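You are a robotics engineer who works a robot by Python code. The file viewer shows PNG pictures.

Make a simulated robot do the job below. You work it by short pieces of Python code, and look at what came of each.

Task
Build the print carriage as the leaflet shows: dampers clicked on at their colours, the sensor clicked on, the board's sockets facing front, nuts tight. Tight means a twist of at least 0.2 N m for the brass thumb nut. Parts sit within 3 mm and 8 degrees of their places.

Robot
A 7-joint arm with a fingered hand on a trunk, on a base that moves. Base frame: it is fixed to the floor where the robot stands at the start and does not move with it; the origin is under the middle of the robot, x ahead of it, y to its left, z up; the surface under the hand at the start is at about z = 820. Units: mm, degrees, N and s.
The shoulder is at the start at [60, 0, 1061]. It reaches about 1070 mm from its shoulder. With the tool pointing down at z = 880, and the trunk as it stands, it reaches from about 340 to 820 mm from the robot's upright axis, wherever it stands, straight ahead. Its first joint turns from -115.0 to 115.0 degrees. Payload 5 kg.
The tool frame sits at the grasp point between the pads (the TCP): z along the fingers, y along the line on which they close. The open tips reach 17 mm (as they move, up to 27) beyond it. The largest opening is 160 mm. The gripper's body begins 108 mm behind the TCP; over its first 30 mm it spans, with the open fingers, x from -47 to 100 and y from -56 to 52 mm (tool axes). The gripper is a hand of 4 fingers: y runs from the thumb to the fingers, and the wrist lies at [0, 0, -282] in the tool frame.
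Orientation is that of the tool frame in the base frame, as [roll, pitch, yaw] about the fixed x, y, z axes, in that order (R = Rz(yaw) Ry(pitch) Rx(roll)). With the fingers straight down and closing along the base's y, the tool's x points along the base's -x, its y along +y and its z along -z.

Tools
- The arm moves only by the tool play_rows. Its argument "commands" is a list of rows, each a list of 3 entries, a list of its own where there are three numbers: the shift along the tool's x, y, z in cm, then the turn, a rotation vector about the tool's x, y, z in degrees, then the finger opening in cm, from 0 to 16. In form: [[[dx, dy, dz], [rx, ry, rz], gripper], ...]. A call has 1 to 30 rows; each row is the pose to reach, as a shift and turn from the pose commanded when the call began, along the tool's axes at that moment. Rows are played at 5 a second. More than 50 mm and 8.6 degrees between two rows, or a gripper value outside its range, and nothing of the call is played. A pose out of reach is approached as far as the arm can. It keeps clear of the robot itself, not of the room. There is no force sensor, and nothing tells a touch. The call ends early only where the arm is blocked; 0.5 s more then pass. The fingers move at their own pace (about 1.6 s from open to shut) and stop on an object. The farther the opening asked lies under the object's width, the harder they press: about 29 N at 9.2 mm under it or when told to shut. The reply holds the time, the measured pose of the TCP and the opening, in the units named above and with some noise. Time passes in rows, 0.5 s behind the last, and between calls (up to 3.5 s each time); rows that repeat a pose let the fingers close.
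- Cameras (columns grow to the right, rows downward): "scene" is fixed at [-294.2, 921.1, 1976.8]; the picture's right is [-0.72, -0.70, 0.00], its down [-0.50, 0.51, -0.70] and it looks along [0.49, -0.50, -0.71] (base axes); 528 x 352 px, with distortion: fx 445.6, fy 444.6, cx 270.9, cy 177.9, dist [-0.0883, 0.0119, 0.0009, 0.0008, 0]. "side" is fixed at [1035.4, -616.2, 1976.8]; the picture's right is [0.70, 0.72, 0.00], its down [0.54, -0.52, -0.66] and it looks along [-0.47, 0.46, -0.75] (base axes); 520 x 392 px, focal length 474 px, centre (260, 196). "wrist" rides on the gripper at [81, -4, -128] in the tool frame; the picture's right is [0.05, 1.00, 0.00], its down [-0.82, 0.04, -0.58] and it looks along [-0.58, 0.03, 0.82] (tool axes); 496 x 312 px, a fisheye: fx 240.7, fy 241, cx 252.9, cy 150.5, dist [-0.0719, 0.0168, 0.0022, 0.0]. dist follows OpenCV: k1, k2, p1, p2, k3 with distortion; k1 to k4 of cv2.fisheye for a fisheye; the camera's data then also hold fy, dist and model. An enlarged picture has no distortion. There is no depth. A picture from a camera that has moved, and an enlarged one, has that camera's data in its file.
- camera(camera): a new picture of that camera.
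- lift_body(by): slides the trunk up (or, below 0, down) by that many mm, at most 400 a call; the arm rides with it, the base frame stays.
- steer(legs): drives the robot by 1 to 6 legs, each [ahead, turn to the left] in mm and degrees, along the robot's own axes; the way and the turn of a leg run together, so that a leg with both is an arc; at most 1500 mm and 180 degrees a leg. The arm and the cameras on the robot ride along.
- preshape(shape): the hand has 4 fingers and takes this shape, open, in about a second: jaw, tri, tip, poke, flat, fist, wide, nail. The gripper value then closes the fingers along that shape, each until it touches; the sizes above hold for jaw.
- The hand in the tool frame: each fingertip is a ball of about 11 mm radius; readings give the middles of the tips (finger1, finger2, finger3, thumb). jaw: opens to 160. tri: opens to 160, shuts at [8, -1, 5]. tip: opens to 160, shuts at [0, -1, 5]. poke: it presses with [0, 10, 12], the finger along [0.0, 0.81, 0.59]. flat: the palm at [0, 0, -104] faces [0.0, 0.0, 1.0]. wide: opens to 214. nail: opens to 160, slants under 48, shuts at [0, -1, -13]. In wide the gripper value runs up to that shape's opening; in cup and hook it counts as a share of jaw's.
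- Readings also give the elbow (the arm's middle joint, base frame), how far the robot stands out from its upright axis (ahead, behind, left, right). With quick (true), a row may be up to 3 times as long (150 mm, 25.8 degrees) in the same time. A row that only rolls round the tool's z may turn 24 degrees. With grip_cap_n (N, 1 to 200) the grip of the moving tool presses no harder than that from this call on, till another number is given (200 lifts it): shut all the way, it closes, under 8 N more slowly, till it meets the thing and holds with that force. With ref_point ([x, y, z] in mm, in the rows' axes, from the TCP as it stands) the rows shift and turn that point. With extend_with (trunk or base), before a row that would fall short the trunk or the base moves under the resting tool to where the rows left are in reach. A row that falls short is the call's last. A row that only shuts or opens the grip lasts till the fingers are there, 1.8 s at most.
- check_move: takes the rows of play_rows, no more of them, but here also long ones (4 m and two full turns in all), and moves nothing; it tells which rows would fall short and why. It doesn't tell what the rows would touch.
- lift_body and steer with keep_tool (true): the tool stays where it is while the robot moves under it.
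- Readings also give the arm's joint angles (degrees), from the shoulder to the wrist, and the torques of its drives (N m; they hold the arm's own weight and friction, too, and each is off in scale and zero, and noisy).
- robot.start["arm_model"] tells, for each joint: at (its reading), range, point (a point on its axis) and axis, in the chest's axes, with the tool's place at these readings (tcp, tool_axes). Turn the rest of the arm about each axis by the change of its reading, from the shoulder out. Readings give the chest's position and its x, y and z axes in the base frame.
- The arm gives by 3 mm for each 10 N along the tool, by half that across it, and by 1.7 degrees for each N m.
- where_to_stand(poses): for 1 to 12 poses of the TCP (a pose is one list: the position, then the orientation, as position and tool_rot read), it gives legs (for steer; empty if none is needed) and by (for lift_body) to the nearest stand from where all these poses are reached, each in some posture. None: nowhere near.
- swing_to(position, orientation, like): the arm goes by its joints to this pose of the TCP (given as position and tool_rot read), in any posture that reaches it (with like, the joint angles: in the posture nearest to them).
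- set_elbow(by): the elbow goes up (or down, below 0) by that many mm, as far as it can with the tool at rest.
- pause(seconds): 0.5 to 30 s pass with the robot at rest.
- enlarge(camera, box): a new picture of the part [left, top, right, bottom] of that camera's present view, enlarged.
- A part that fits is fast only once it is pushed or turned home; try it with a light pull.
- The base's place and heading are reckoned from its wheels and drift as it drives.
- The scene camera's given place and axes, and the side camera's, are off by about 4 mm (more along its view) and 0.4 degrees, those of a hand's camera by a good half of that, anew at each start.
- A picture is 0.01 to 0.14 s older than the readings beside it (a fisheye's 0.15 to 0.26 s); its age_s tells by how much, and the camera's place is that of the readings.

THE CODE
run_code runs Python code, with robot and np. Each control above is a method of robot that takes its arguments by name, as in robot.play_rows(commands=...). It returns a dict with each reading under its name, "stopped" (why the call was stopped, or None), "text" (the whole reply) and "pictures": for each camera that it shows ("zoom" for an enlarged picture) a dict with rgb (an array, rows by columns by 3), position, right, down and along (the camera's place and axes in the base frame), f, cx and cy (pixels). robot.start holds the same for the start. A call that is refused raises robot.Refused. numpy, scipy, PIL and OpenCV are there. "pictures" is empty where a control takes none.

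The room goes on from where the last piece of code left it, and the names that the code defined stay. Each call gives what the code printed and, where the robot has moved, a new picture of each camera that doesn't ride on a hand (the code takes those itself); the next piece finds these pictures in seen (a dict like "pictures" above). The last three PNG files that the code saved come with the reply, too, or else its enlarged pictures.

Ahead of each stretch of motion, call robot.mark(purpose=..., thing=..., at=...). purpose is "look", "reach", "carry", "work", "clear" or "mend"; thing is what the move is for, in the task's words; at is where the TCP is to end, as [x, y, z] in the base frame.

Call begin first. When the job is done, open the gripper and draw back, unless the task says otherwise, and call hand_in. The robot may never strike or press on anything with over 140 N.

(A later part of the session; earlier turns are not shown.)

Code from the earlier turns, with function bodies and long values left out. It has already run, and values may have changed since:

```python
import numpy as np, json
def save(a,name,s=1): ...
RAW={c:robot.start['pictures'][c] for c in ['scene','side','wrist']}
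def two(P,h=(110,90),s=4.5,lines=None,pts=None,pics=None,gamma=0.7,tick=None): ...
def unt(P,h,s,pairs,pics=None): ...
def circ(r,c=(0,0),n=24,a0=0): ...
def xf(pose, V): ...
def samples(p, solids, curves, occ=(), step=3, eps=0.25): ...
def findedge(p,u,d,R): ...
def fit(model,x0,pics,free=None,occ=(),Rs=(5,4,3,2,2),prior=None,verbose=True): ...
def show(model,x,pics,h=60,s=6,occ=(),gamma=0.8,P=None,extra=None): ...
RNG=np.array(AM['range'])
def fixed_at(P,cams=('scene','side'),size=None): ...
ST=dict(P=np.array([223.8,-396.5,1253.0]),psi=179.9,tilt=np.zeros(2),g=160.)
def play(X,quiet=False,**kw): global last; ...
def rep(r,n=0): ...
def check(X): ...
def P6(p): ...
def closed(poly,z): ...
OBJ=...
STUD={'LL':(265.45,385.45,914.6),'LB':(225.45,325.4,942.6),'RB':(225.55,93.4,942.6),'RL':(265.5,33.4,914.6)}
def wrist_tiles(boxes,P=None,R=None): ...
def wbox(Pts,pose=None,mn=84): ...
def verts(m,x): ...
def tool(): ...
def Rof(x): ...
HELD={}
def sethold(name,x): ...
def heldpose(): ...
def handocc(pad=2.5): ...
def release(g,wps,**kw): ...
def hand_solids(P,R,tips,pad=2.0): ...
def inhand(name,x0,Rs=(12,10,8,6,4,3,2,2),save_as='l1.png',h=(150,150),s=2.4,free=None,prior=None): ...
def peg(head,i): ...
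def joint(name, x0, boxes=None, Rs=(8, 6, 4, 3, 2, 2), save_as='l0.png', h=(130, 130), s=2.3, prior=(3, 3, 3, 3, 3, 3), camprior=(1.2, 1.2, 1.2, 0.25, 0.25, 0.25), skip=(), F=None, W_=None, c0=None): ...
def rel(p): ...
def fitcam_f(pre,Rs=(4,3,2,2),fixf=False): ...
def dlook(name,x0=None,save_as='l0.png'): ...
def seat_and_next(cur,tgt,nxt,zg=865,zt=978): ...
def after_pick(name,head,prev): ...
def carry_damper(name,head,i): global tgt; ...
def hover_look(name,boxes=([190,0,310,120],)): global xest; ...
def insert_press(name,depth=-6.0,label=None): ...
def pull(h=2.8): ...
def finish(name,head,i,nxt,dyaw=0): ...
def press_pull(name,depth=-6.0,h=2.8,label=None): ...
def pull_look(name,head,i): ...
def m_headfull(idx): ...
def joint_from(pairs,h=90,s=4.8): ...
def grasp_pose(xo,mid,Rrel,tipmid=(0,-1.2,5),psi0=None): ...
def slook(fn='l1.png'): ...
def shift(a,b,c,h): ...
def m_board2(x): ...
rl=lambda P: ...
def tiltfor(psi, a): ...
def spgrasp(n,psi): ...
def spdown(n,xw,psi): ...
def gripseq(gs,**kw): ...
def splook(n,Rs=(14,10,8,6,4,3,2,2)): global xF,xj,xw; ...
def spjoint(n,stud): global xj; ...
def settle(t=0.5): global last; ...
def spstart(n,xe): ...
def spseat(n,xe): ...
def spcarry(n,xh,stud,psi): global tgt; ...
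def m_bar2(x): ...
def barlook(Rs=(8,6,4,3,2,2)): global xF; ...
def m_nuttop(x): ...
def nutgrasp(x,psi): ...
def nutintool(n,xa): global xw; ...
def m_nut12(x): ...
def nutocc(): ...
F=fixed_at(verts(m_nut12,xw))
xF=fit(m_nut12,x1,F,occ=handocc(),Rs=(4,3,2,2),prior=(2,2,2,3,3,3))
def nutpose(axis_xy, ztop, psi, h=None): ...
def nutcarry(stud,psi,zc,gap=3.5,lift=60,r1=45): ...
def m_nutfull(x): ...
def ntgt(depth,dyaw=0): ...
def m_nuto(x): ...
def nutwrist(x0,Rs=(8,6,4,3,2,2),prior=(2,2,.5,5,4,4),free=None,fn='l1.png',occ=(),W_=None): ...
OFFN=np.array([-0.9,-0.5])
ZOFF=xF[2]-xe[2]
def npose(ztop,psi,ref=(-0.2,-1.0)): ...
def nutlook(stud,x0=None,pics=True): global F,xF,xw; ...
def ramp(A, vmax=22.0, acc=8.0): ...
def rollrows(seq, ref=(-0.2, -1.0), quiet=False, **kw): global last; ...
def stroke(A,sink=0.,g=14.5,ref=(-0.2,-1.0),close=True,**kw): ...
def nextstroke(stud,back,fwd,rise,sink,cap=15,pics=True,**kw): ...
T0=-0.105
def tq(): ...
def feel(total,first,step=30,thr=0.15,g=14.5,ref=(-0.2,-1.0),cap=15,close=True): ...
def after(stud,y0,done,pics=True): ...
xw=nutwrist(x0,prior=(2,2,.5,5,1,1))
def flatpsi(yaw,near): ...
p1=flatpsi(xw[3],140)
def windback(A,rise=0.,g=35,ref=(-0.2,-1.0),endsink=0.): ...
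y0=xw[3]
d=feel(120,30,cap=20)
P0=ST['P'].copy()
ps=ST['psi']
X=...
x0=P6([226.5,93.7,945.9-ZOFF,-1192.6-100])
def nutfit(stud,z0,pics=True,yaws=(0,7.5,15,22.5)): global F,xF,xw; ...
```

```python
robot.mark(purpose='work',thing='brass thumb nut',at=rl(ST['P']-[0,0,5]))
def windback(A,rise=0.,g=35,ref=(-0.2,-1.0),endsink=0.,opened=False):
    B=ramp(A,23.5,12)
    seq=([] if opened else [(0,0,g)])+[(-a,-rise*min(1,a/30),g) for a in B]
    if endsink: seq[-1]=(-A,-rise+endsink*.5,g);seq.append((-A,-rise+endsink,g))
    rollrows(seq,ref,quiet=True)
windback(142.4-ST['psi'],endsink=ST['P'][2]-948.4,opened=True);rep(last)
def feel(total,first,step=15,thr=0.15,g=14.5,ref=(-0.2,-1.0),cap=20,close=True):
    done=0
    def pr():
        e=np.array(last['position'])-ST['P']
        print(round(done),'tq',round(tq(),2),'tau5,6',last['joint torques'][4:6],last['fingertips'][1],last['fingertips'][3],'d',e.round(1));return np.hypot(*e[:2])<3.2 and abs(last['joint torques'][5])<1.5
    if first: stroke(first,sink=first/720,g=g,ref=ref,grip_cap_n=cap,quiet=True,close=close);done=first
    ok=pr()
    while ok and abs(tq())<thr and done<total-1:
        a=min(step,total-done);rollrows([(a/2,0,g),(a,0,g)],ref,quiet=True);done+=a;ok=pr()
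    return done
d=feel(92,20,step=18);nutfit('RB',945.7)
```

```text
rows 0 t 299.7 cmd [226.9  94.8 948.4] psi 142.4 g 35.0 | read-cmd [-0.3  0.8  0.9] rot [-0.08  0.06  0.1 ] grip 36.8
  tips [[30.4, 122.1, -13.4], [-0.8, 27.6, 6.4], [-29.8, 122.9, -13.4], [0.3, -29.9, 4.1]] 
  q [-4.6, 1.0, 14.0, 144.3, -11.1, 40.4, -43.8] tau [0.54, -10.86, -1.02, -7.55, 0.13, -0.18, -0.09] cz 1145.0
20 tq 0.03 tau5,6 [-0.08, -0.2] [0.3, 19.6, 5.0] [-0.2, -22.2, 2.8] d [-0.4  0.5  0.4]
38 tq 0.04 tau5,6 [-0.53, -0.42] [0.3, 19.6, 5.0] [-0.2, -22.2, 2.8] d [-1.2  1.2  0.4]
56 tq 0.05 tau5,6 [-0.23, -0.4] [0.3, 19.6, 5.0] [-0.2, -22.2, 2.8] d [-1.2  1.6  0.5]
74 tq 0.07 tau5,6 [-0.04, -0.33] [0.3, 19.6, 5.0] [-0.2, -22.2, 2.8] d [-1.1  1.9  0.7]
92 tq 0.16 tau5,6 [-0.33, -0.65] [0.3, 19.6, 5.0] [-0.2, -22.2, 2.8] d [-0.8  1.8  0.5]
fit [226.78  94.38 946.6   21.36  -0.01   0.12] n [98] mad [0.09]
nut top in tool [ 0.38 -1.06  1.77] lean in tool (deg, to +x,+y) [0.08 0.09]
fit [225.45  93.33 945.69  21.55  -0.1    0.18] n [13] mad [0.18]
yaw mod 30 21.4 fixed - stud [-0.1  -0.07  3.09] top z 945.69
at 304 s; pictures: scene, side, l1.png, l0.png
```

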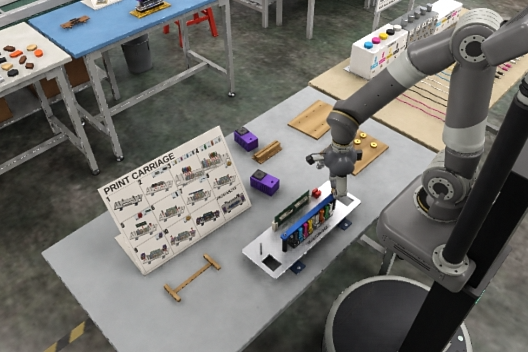

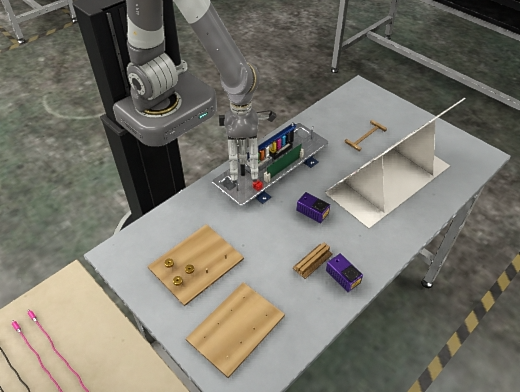

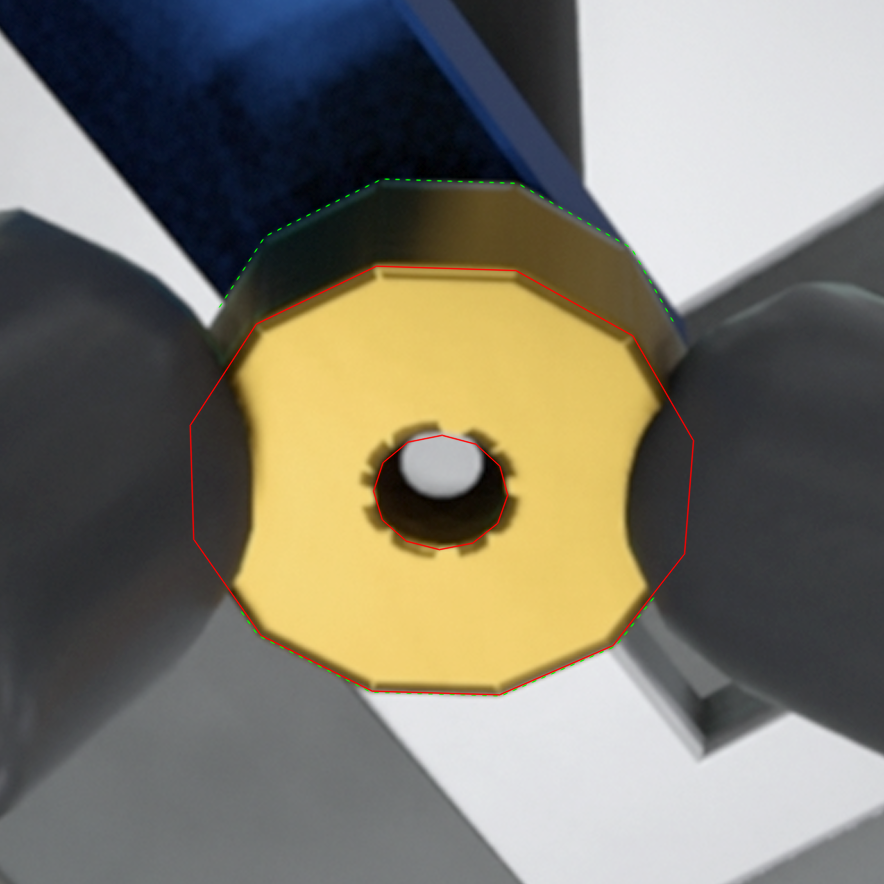

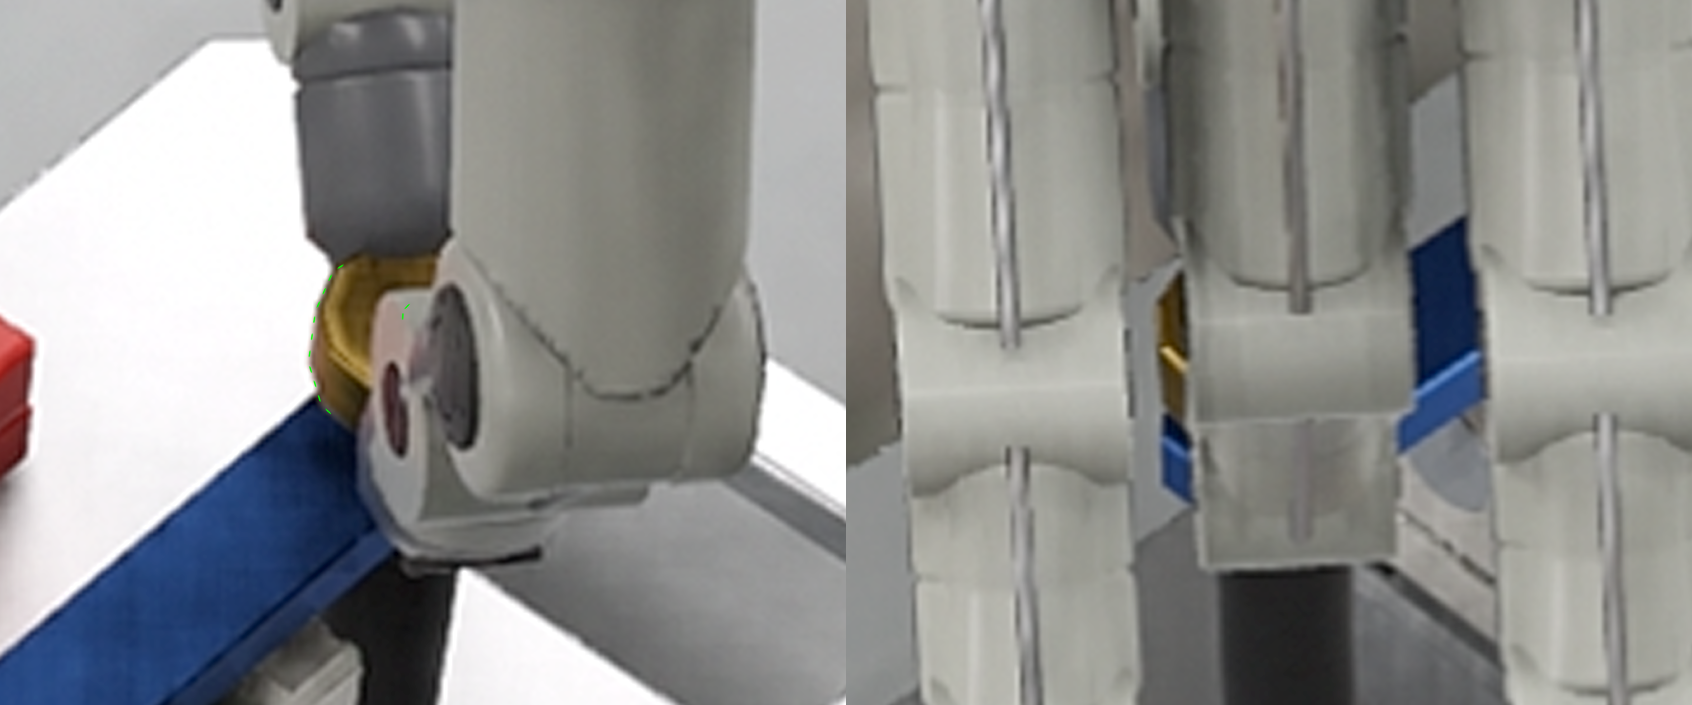

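```python
windback(91);rep(last)
d=feel(92,15,step=15,thr=0.33,cap=200);rep(last);nutfit('RB',945.6)
```

```text
rows 0 t 307.1 cmd [226.9  94.8 948.4] psi 141.4 g 35.0 | read-cmd [ 0.1 -0.   0.7] rot [0.14 0.02 0.2 ] grip 36.1
  tips [[29.8, 116.0, -8.1], [0.7, 28.3, 6.5], [-28.6, 123.9, -15.0], [0.8, -30.3, 3.9]] 
  q [-4.9, 1.1, 13.4, 144.2, -10.7, 40.5, -43.7] tau [0.05, -10.06, -0.67, -7.44, -0.05, -0.07, -0.1] cz 1145.0
15 tq 0.16 tau5,6 [0.33, 0.0] [0.2, 19.3, 5.4] [0.3, -22.2, 3.4] d [-0.3 -0.1  0.7]
30 tq 0.23 tau5,6 [0.33, 0.1] [0.2, 19.3, 5.4] [0.3, -22.2, 3.4] d [-0.5 -0.1  1. ]
45 tq 0.39 tau5,6 [0.37, 0.07] [0.2, 19.3, 5.4] [0.3, -22.2, 3.4] d [0.2 1.4 1.3]
rows 0 t 310.4 cmd [227.4  94.2 948.4] psi 96.4 g 14.5 | read-cmd [0.2 1.4 1.3] rot [0.06 0.31 0.5 ] grip 24.0
  tips [[30.3, 95.2, 4.0], [0.2, 19.3, 5.4], [-29.7, 95.0, 3.4], [0.3, -22.2, 3.4]] 
  q [-5.7, 1.1, 12.4, 144.0, -10.6, 40.8, 0.6] tau [0.08, -10.31, -0.98, -8.31, 0.37, 0.07, 0.28] cz 1145.0
fit [226.21  93.79 943.43  12.3   -0.07  -0.04] n [97] mad [0.12]
nut top in tool [-0.28 -1.25  4.92] lean in tool (deg, to +x,+y) [ 0.07 -0.03]
fit [225.72  93.23 945.44  12.51  -0.26  -0.04] n [37, 37] mad [0.38, 0.29]
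yaw mod 30 12.3 fixed - stud [ 0.17 -0.17  2.84] top z 945.44
at 310 s; pictures: scene, side, l1.png, l0.png
```

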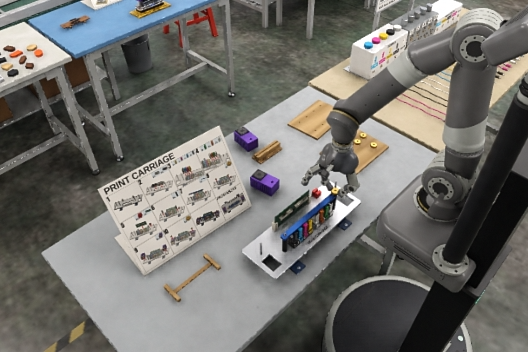

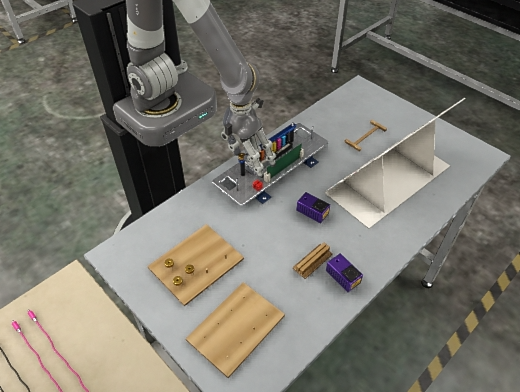

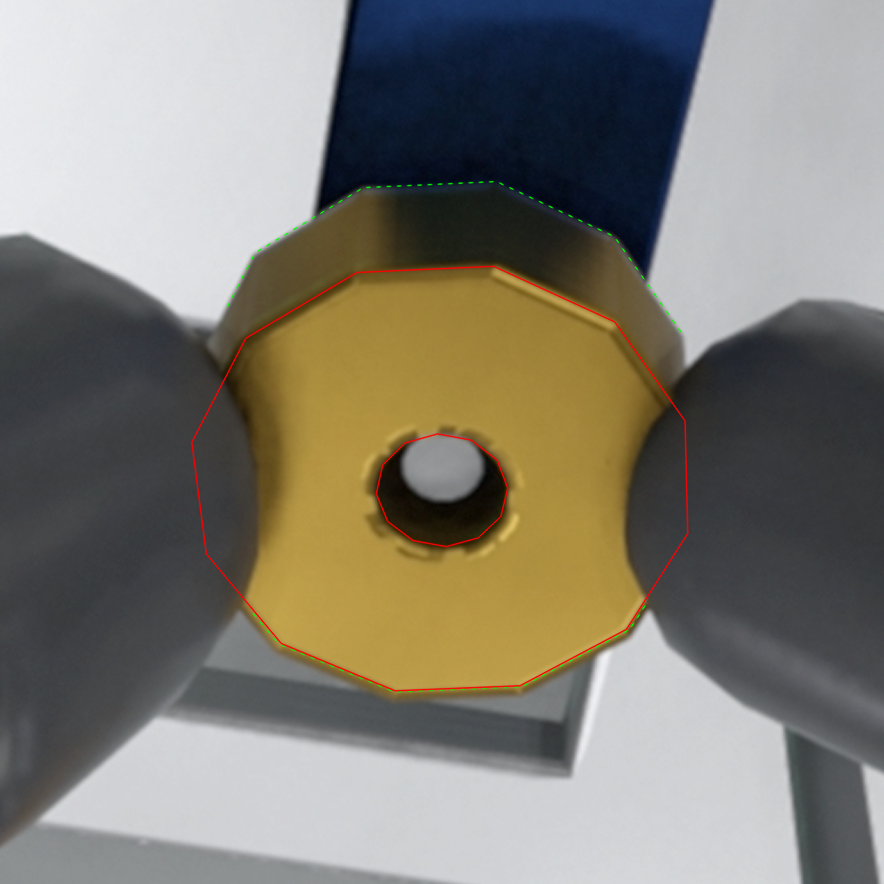

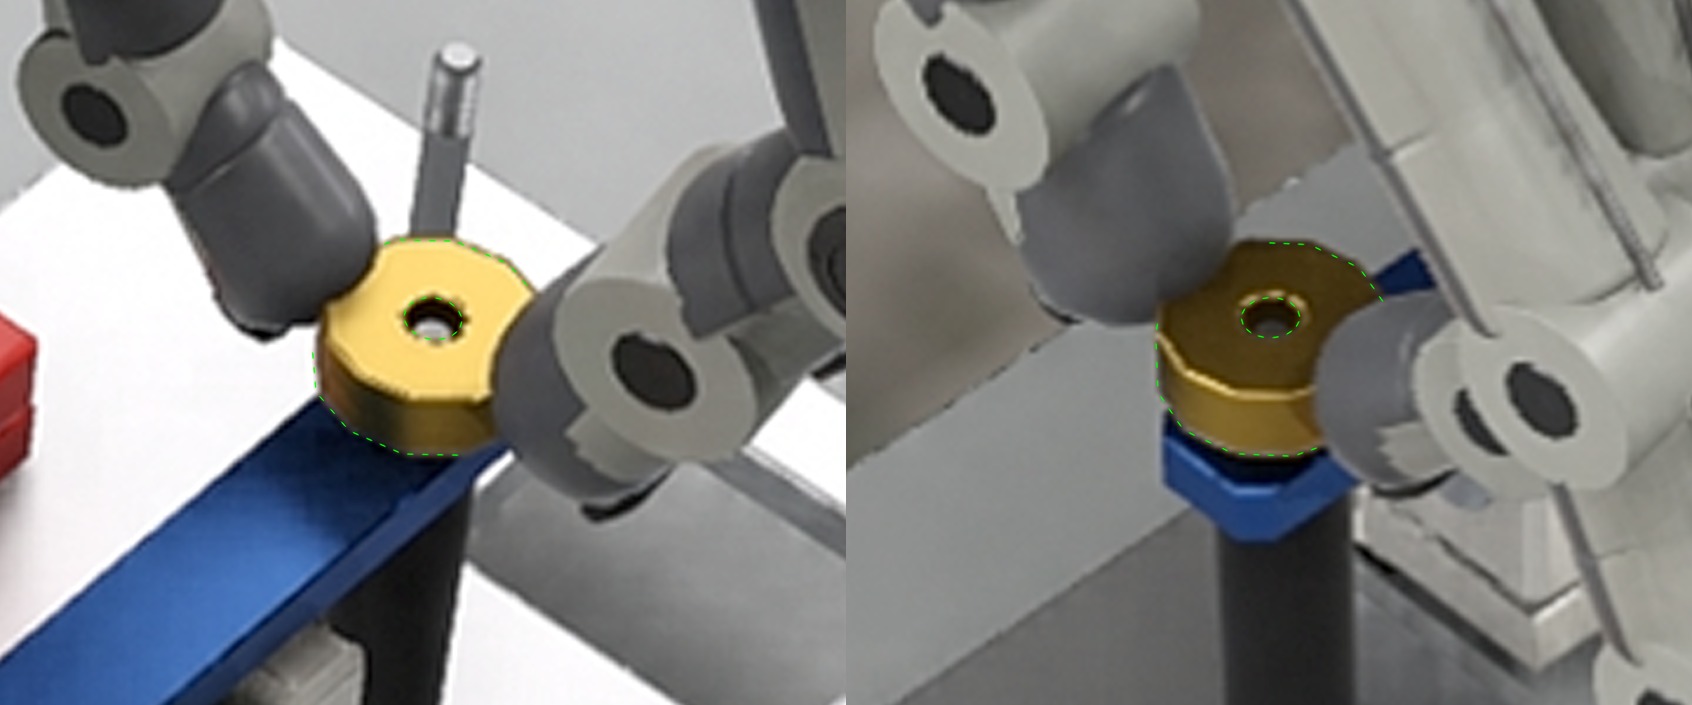

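```python
settle();print('tq',round(tq(),2))
if tq()>0.28:
    OBJ['nutA']=(m_nut12,xF.copy())
    xa=OBJ['nutD'][1]+[0,0,0,0,0,0];gn=nutgrasp(xa,210.);gn['P'][2]=848.6;print(gn)
    P0=ST['P'].copy()
    X=release(36,[dict(P=P0+[0,0,14],v=80),dict(P=P0+[6,-20,42],psi=102,r=22),dict(gn,P=gn['P']+[-3,12,62],psi=206,r=45),dict(gn,P=gn['P']+[0,0,16],v=110,r=2),dict(gn,v=40)],ease=0.4)
    X=np.vstack([X,X[-1:]]);print(X.round(1))
    if check(X):
        robot.mark(purpose='clear',thing='brass thumb nut',at=rl(P0));play(X[:1])
        robot.mark(purpose='reach',thing='brass thumb nut',at=rl(gn['P']));play(X[1:])
        xw=nutwrist(xa,Rs=(14,10,8,6,4,3,2,2),prior=(3,3,.5,5,.3,.3))
```

```text
rows 0 t 310.9 cmd [227.4  94.2 948.4] psi 96.4 g 14.5 | read-cmd [0.2 1.4 1.3] rot [0.06 0.31 0.6 ] grip 23.9
  tips [[30.3, 95.2, 4.0], [0.2, 19.3, 5.4], [-29.7, 95.0, 3.4], [0.3, -22.2, 3.4]] 
  q [-5.7, 1.1, 12.4, 144.0, -10.6, 40.8, 0.5] tau [0.39, -10.66, -0.77, -7.92, 0.47, -0.01, 0.25] cz 1145.0
tq 0.35
{'P': array([ 321.28567047, -281.99297361,  848.6       ]), 'psi': np.float64(210.0), 'tilt': array([0., 0.])}
[[ 227.4   94.2  948.4   96.4    0.     0.    36. ]
 [ 227.4   94.2  952.3   96.4    0.     0.    36. ]
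 [ 228.3   91.2  966.6   97.2    0.     0.    36. ]
 [ 236.    63.7  986.5  105.2    0.     0.    36. ]
 [ 242.7   36.6  981.6  113.4    0.     0.    36. ]
 [ 249.4    9.6  975.4  121.5    0.     0.    36. ]
 [ 256.   -17.5  969.1  129.7    0.     0.    36. ]
 [ 262.7  -44.5  962.8  137.9    0.     0.    36. ]
 [ 269.4  -71.5  956.6  146.     0.     0.    36. ]
 [ 276.   -98.6  950.3  154.2    0.     0.    36. ]
 [ 282.7 -125.6  944.1  162.4    0.     0.    36. ]
 [ 289.4 -152.6  937.8  170.5    0.     0.    36. ]
 [ 296.  -179.7  931.5  178.7    0.     0.    36. ]
 [ 302.7 -206.7  925.3  186.9    0.     0.    36. ]
 [ 309.3 -233.7  918.9  195.     0.     0.    36. ]
 [ 316.  -260.6  907.5  203.2    0.     0.    36. ]
 [ 319.9 -276.3  886.6  208.1    0.     0.    36. ]
 [ 321.2 -281.7  865.5  209.9    0.     0.    36. ]
 [ 321.3 -282.   856.5  210.     0.     0.    36. ]
 [ 321.3 -282.   850.6  210.     0.     0.    36. ]
 [ 321.3 -282.   848.6  210.     0.     0.    36. ]
 [ 321.3 -282.   848.6  210.     0.     0.    36. ]]
22 every row is in reach
rows 1 t 312.4 cmd [227.4  94.2 948.4] psi 96.4 g 36.0 | read-cmd [0.2 1.6 1.2] rot [-0.02  0.2   0.  ] grip 35.3
  tips [[29.7, 123.9, -14.4], [0.2, 29.8, 7.4], [-30.2, 123.9, -13.7], [0.5, -30.9, 4.3]] 
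  q [-5.7, 1.1, 12.4, 144.1, -10.6, 40.7, 1.2] tau [0.11, -10.62, -0.54, -7.9, 0.0, -0.17, -0.1] cz 1145.0
rows 21 t 316.8 cmd [ 321.3 -282.   848.6] psi 210.0 g 36.0 | read-cmd [ 0.7 -0.3  1.6] rot [-0.04 -0.14 -0.  ] grip 35.0
  tips [[30.4, 123.5, -14.6], [0.2, 29.8, 7.4], [-30.0, 124.9, -15.3], [0.5, -30.9, 4.3]] 
  q [44.8, 33.0, 9.9, 117.0, -19.8, 35.6, -156.5] tau [-0.04, -23.63, 0.36, -6.69, 0.09, 0.01, -0.11] cz 1145.3
fit [ 322.54 -282.31  842.82    1.32    3.      0.08] n [151] mad [0.26]
nut top in tool [-0.93 -0.9   5.78] lean in tool (deg, to +x,+y) [ 1.43 -2.64]
at 317 s; pictures: scene, side, l1.png
```

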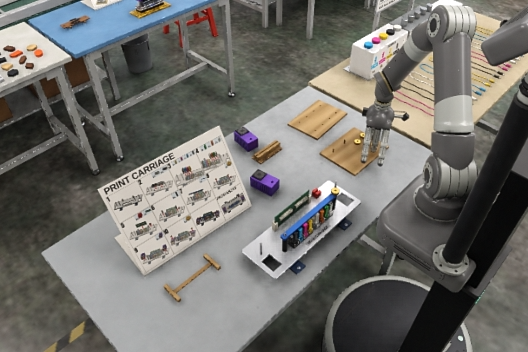

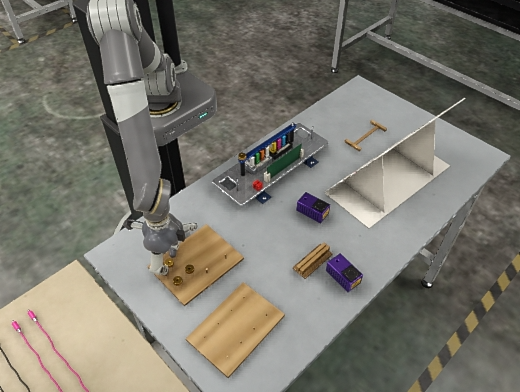

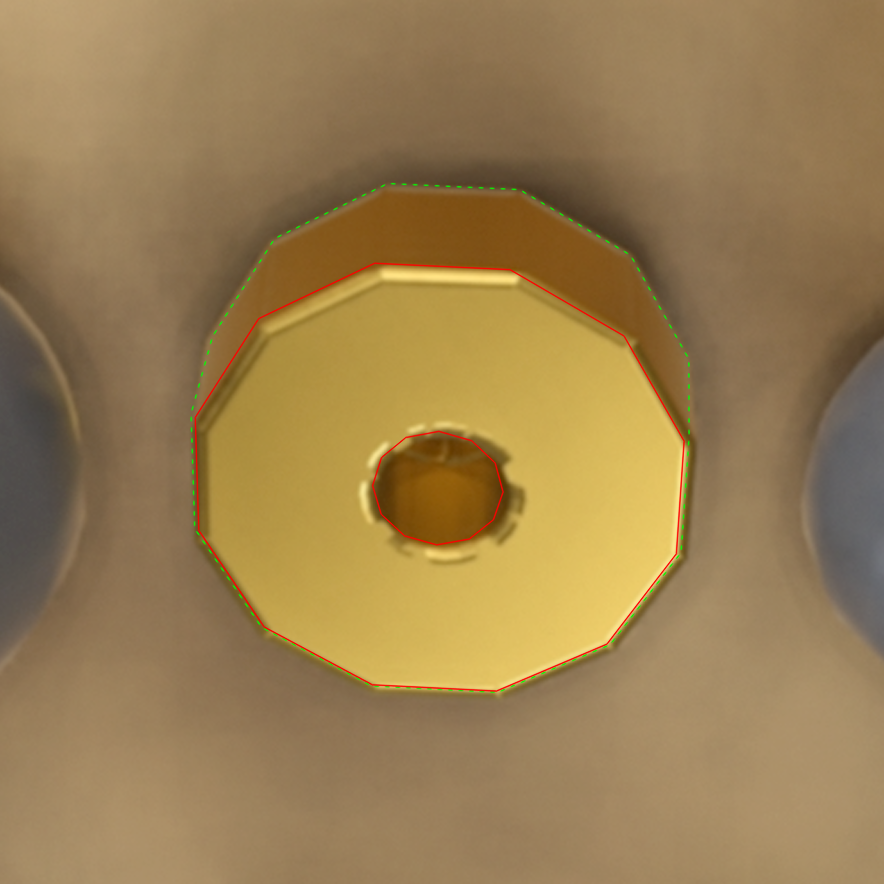

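```python
x=np.r_[ST['P']+[0,0,-0.7],ST['psi'],0,0]
play(np.array([np.r_[x,31],np.r_[x,14.5],np.r_[x,14.5]]))
x0=xw.copy();x0[4:]=0;x0[2]=ST['P'][2]-4.3
xw=nutwrist(x0,prior=(2,2,.1,5,3,3),free=[0,1,3,4,5],fn='l2.png')
xh=xw.copy();sethold('nutD',xh)
P,R=tool();lean=np.degrees(R.T@Rof(xh)[:,2])[:2]
if abs(lean).max()<6 and abs(HELD['t'][:2]).max()<3:
    nutcarry('LB',312,984,gap=3)
    xw=nutwrist(heldpose(),prior=(2,2,.1,5,3,3),free=[0,1,3,4,5])
    s=np.array(STUD['LB']);occ=handocc(2.5);F=fixed_at(np.vstack([verts(m_nutfull,xw),s-[0,0,15]]))
    xF=fit(m_nut12,xw+[0,0,.8,0,0,0],F,occ=occ,Rs=(6,5,4,3,2,2),prior=(2,2,2,1,.3,.3))
    print('wrist - stud',(xw[:3]-s).round(2),'fixed - stud',(xF[:3]-s).round(2))
    save(show(m_nutfull,xF,F,(60,55),7,occ=occ,extra=[closed(circ(3,s[:2],12),s[2]-1)]),'l0.png')
```

```text
rows 3 t 318.3 cmd [ 321.3 -282.   847.9] psi 210.0 g 14.5 | read-cmd [0.1 1.1 5.3] rot [-0.21 -0.24 -0.  ] grip 21.8
  tips [[29.9, 104.0, 0.5], [0.2, 6.7, -1.7], [-29.5, 103.3, 0.1], [0.0, -17.9, 1.6]] 
  q [44.8, 32.8, 9.9, 117.0, -19.8, 35.6, -156.5] tau [0.01, -17.86, -0.16, -4.65, -0.05, 0.19, -0.08] cz 1146.5
fit [ 323.21 -283.26  843.6     4.47    4.59    3.48] n [55] mad [0.09]
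nut top in tool [-1.03 -2.06  4.3 ] lean in tool (deg, to +x,+y) [-0.72 -5.71]
[[ 321.3 -282.   850.7  210.     0.     0.    14.5]
 [ 321.3 -282.   859.   210.     0.     0.    14.5]
 [ 320.2 -275.1  890.3  214.3    0.     0.    14.5]
 [ 318.6 -265.1  928.7  220.1    0.     0.    14.5]
 [ 315.4 -244.6  962.2  227.     0.     0.    14.5]
 [ 310.  -210.5  980.9  234.     0.     0.    14.5]
 [ 303.8 -171.5  984.   240.     0.     0.    14.5]
 [ 297.6 -132.2  984.   245.7    0.     0.    14.5]
 [ 291.3  -93.   984.   251.3    0.     0.    14.5]
 [ 285.1  -53.7  984.   257.     0.     0.    14.5]
 [ 278.9  -14.5  984.   262.7    0.     0.    14.5]
 [ 272.7   24.8  984.   268.3    0.     0.    14.5]
 [ 266.5   64.   984.   274.     0.     0.    14.5]
 [ 260.2  103.3  984.   279.7    0.     0.    14.5]
 [ 254.   142.6  984.   285.3    0.     0.    14.5]
 [ 247.8  181.8  984.   291.     0.     0.    14.5]
 [ 241.6  221.1  984.   296.6    0.     0.    14.5]
 [ 235.4  260.3  984.   302.3    0.     0.    14.5]
 [ 229.9  294.6  980.4  307.3    0.     0.    14.5]
 [ 226.8  314.   971.6  310.4    0.     0.    14.5]
 [ 225.6  321.9  966.1  311.6    0.     0.    14.5]
 [ 225.3  324.   964.4  312.     0.     0.    14.5]
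 [ 225.3  324.   964.4  312.     0.     0.    14.5]]
23 every row is in reach
rows 23 t 323.3 cmd [225.3 324.  964.4] psi 312.0 g 14.5 | read-cmd [-0.4  1.   0.4] rot [-0.15 -0.13 -0.1 ] grip 14.0
  tips [[30.0, 124.2, -14.8], [0.0, 16.7, 6.2], [-29.9, 125.2, -14.1], [-0.5, -20.0, 3.5]] 
  q [9.8, 33.3, 70.2, 122.6, -57.4, 61.7, -154.2] tau [0.65, -15.02, 6.7, -7.34, 0.08, -0.02, -0.03] cz 1145.2
fit [227.71 327.7  960.1  105.44  -3.15   4.84] n [12] mad [0.22]
nut top in tool [-1.11 -4.28  4.3 ] lean in tool (deg, to +x,+y) [ 0.9  -5.69]
fit [227.   327.39 961.98 105.22  -3.15   4.83] n [13, 9] mad [0.39, 0.32]
wrist - stud [ 2.26  2.3  17.5 ] fixed - stud [ 1.55  1.99 19.38]
at 323 s; pictures: scene, side, l2.png, l1.png, l0.png
```

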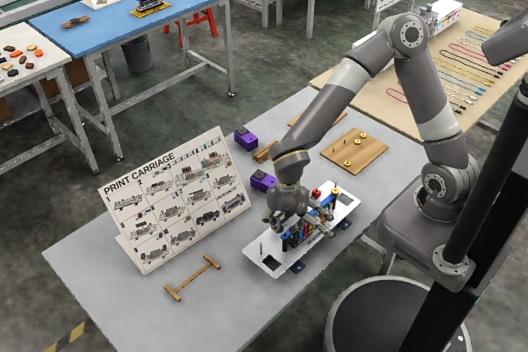

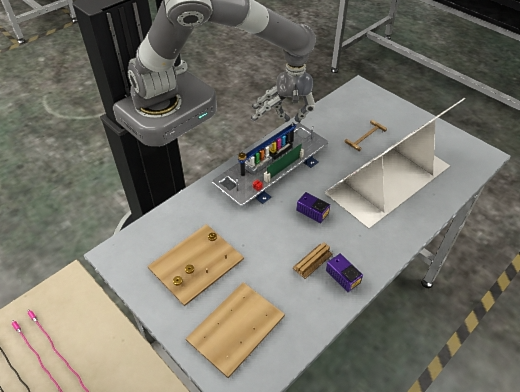

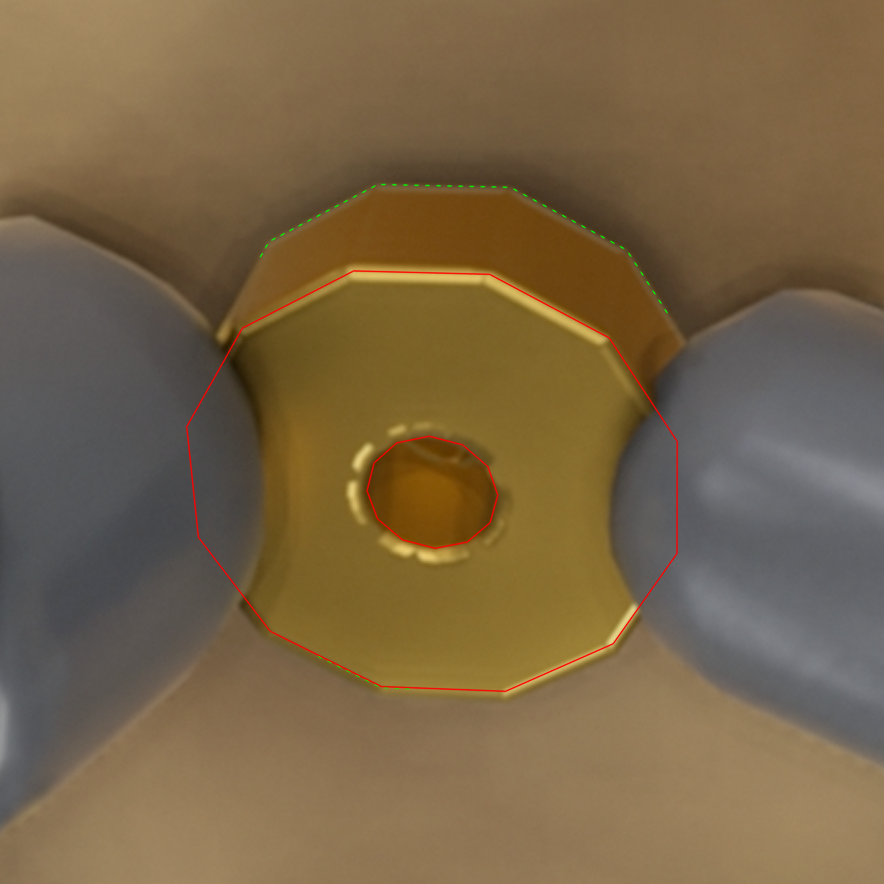

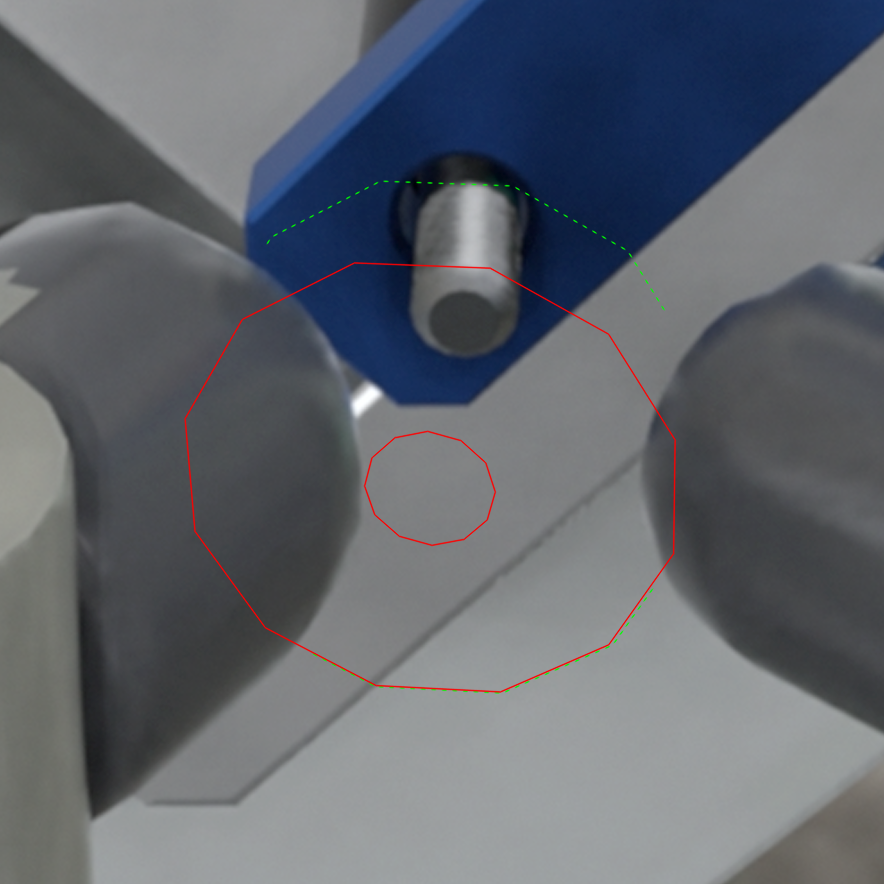

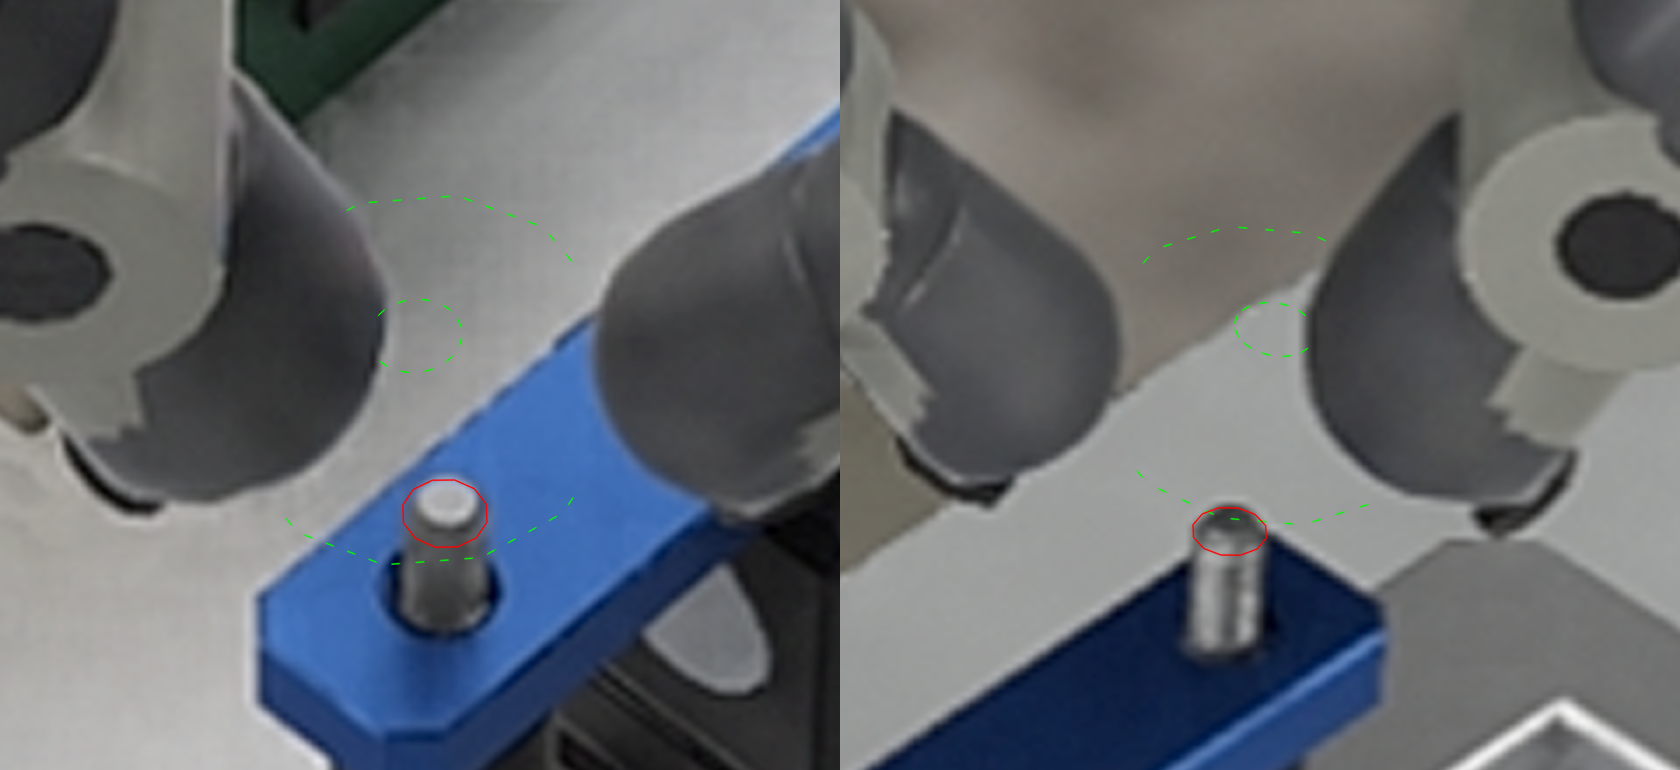

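```python
F=fixed_at(np.array([[281,-111,830],[451,-332,830],[451,-111,850],[281,-332,850.]]))
save(two(np.array([366,-221,835.]),(200,160),2.2,pics=F),'l0.png')
r=RAW['side'];Fs=fixed_at(np.array([[345,-135,838.]]));save(two(np.array([345,-135,838.]),(90,80),5,pics=Fs),'l1.png')
```

```text
at 323 s; pictures: l0.png, l1.png
```

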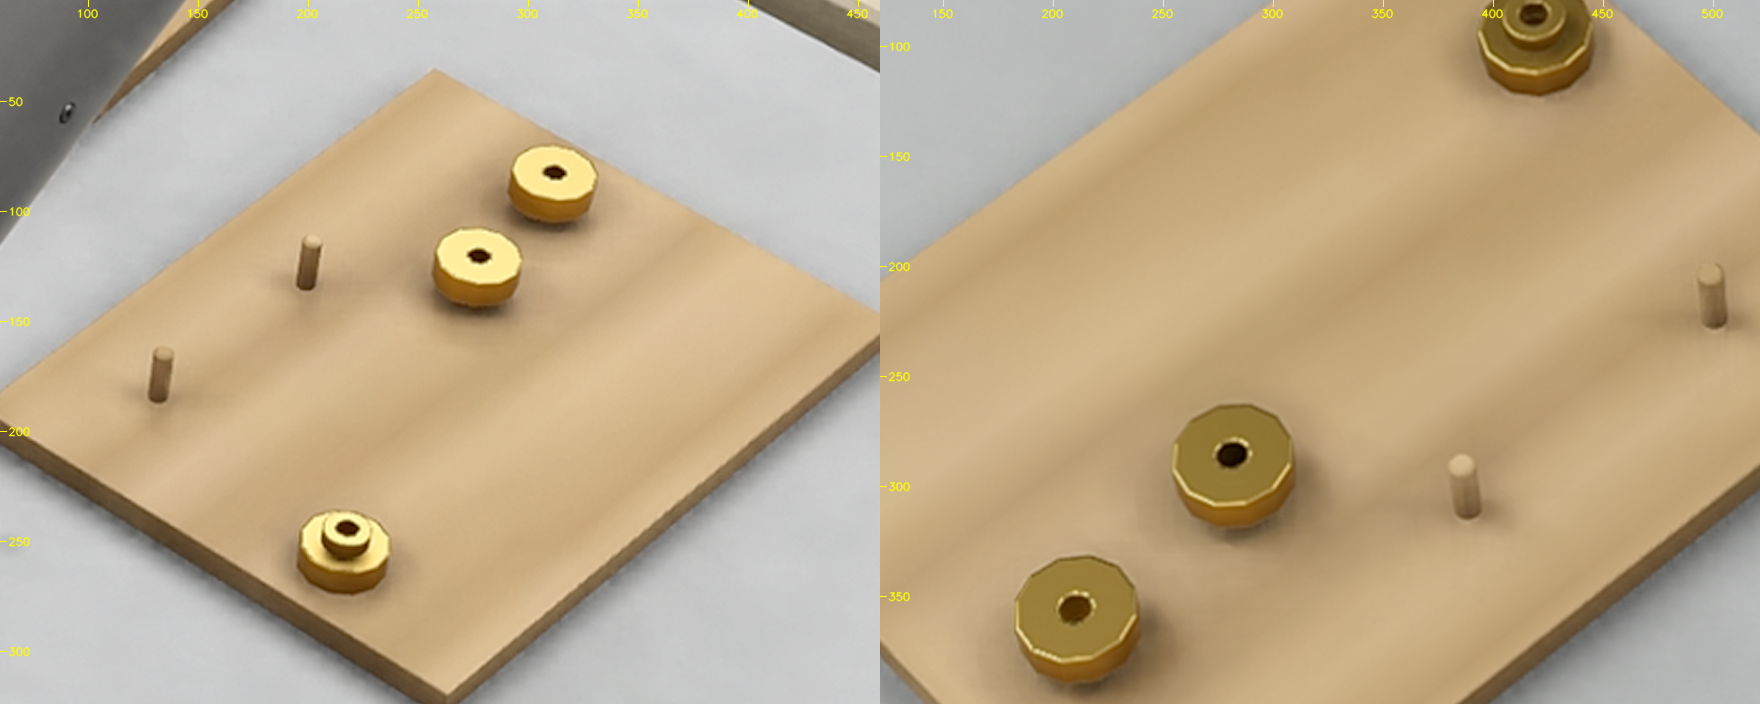

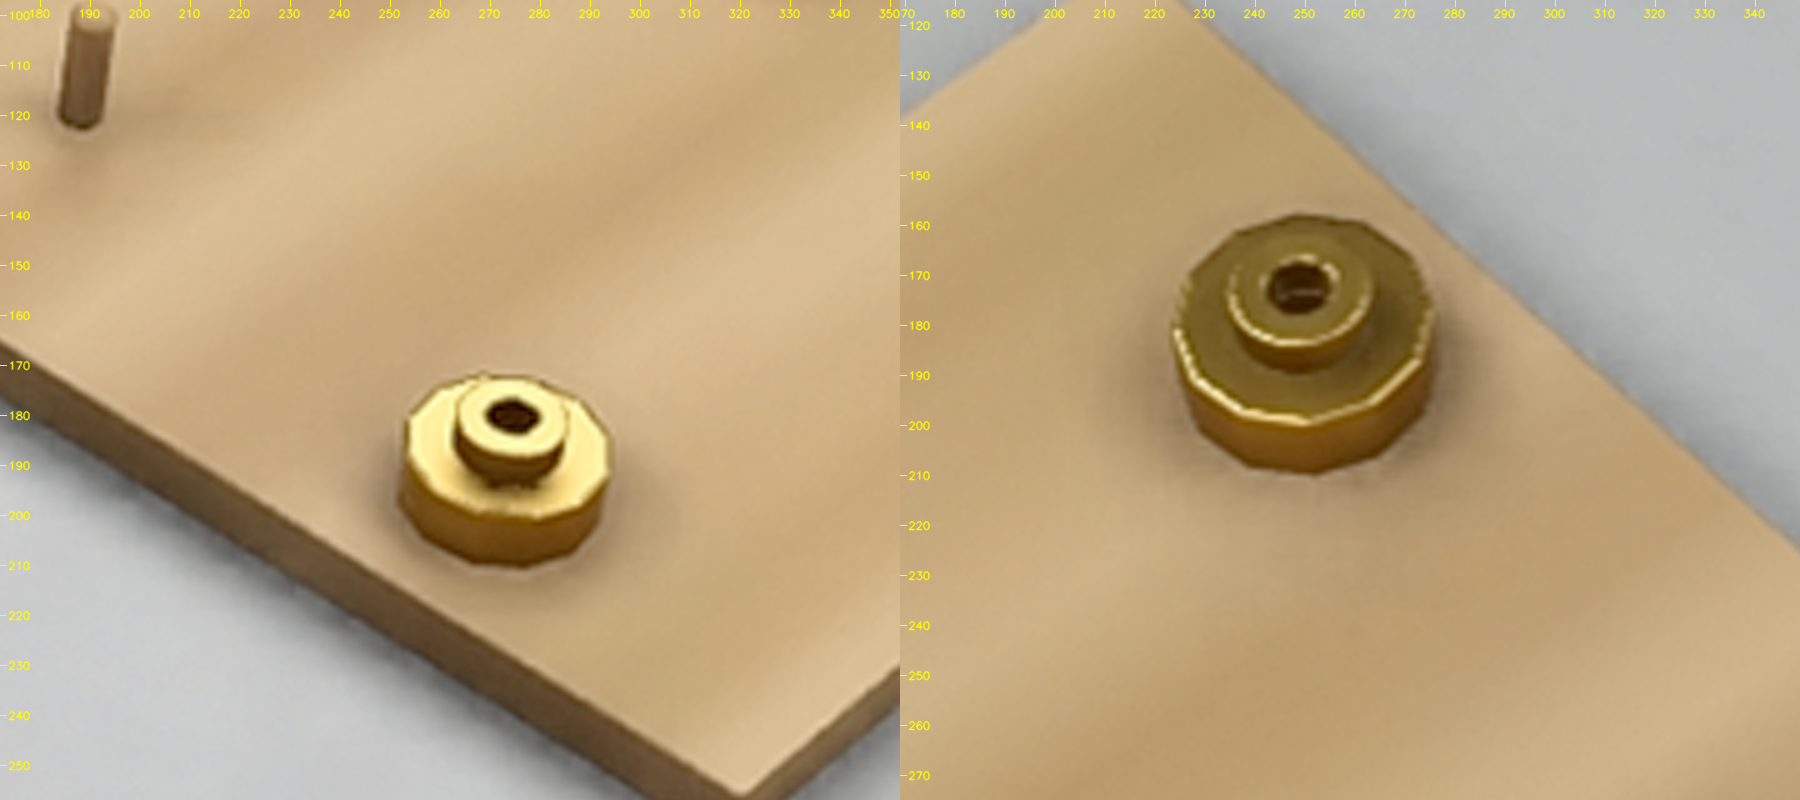

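```python
def m_nutw(x):
    # whole nut; origin in the middle of the flat face, hub toward -z
    r,t,rh,h=x[6:10] if len(x)>6 else NW
    a=np.radians(15+30*np.arange(12));ring=lambda rr_,z:np.c_[rr_*np.cos(a),rr_*np.sin(a),np.full(12,z)]
    return [np.vstack([ring(r-.5,0),ring(r,-.5),ring(r,-t+.5),ring(r-.5,-t)]),np.vstack([ring(rh,-t),ring(rh,-h+.5),ring(rh-.5,-h)])],[closed(circ(3.3,n=12),0.02),closed(circ(3.3,n=12),-h-.02)]
NW=[12.9,9.3,7.0,14.3]
def posed(R0,m=m_nutw):
    def f(x):
        S,C=m(x);return [xf(x[:6],V@R0.T) for V in S],[xf(x[:6],V@R0.T) for V in C]
    return f
RINV=np.diag([1,-1,-1.]);m_inv=posed(RINV)
X_=unt(np.array([345,-135,838.]),(90,80),5,[((513,414),(1298,288))],pics=Fs)[0]
c=[]
for y in(0,10,20):
    c.append(fit(m_inv,np.r_[X_[:2],X_[2]-14.3,y,0,0,NW],Fs,free=[0,1,2,3],Rs=(3,2,2,1.5)))
x=fit(m_inv,c[0],Fs,free=[0,1,2,3,6,7,8,9],Rs=(2,2,1.5))
save(show(m_inv,x,Fs,36,11),'l0.png')
print(RNG.T)
```

```text
[ 334.5 -132.6  844.7] [0.0, 0.0]
fit [ 334.38 -132.4   830.06    5.85    0.      0.     12.9     9.3     7.     14.3 ] n [60, 81] mad [0.15, 0.23]
fit [ 334.36 -132.41  830.08    7.      0.      0.     12.9     9.3     7.     14.3 ] n [60, 84] mad [0.13, 0.21]
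fit [ 334.33 -132.38  830.12   18.26    0.      0.     12.9     9.3     7.     14.3 ] n [62, 82] mad [0.21, 0.32]
fit [ 334.36 -132.39  830.09    6.      0.      0.     12.98    9.68    7.24   14.35] n [60, 85] mad [0.19, 0.16]
[[-112.  -18. -147.    2. -164. -164. -172.]
 [ 112.  155.  147.  147.  164.  164.  172.]]
at 323 s; pictures: l0.png
```

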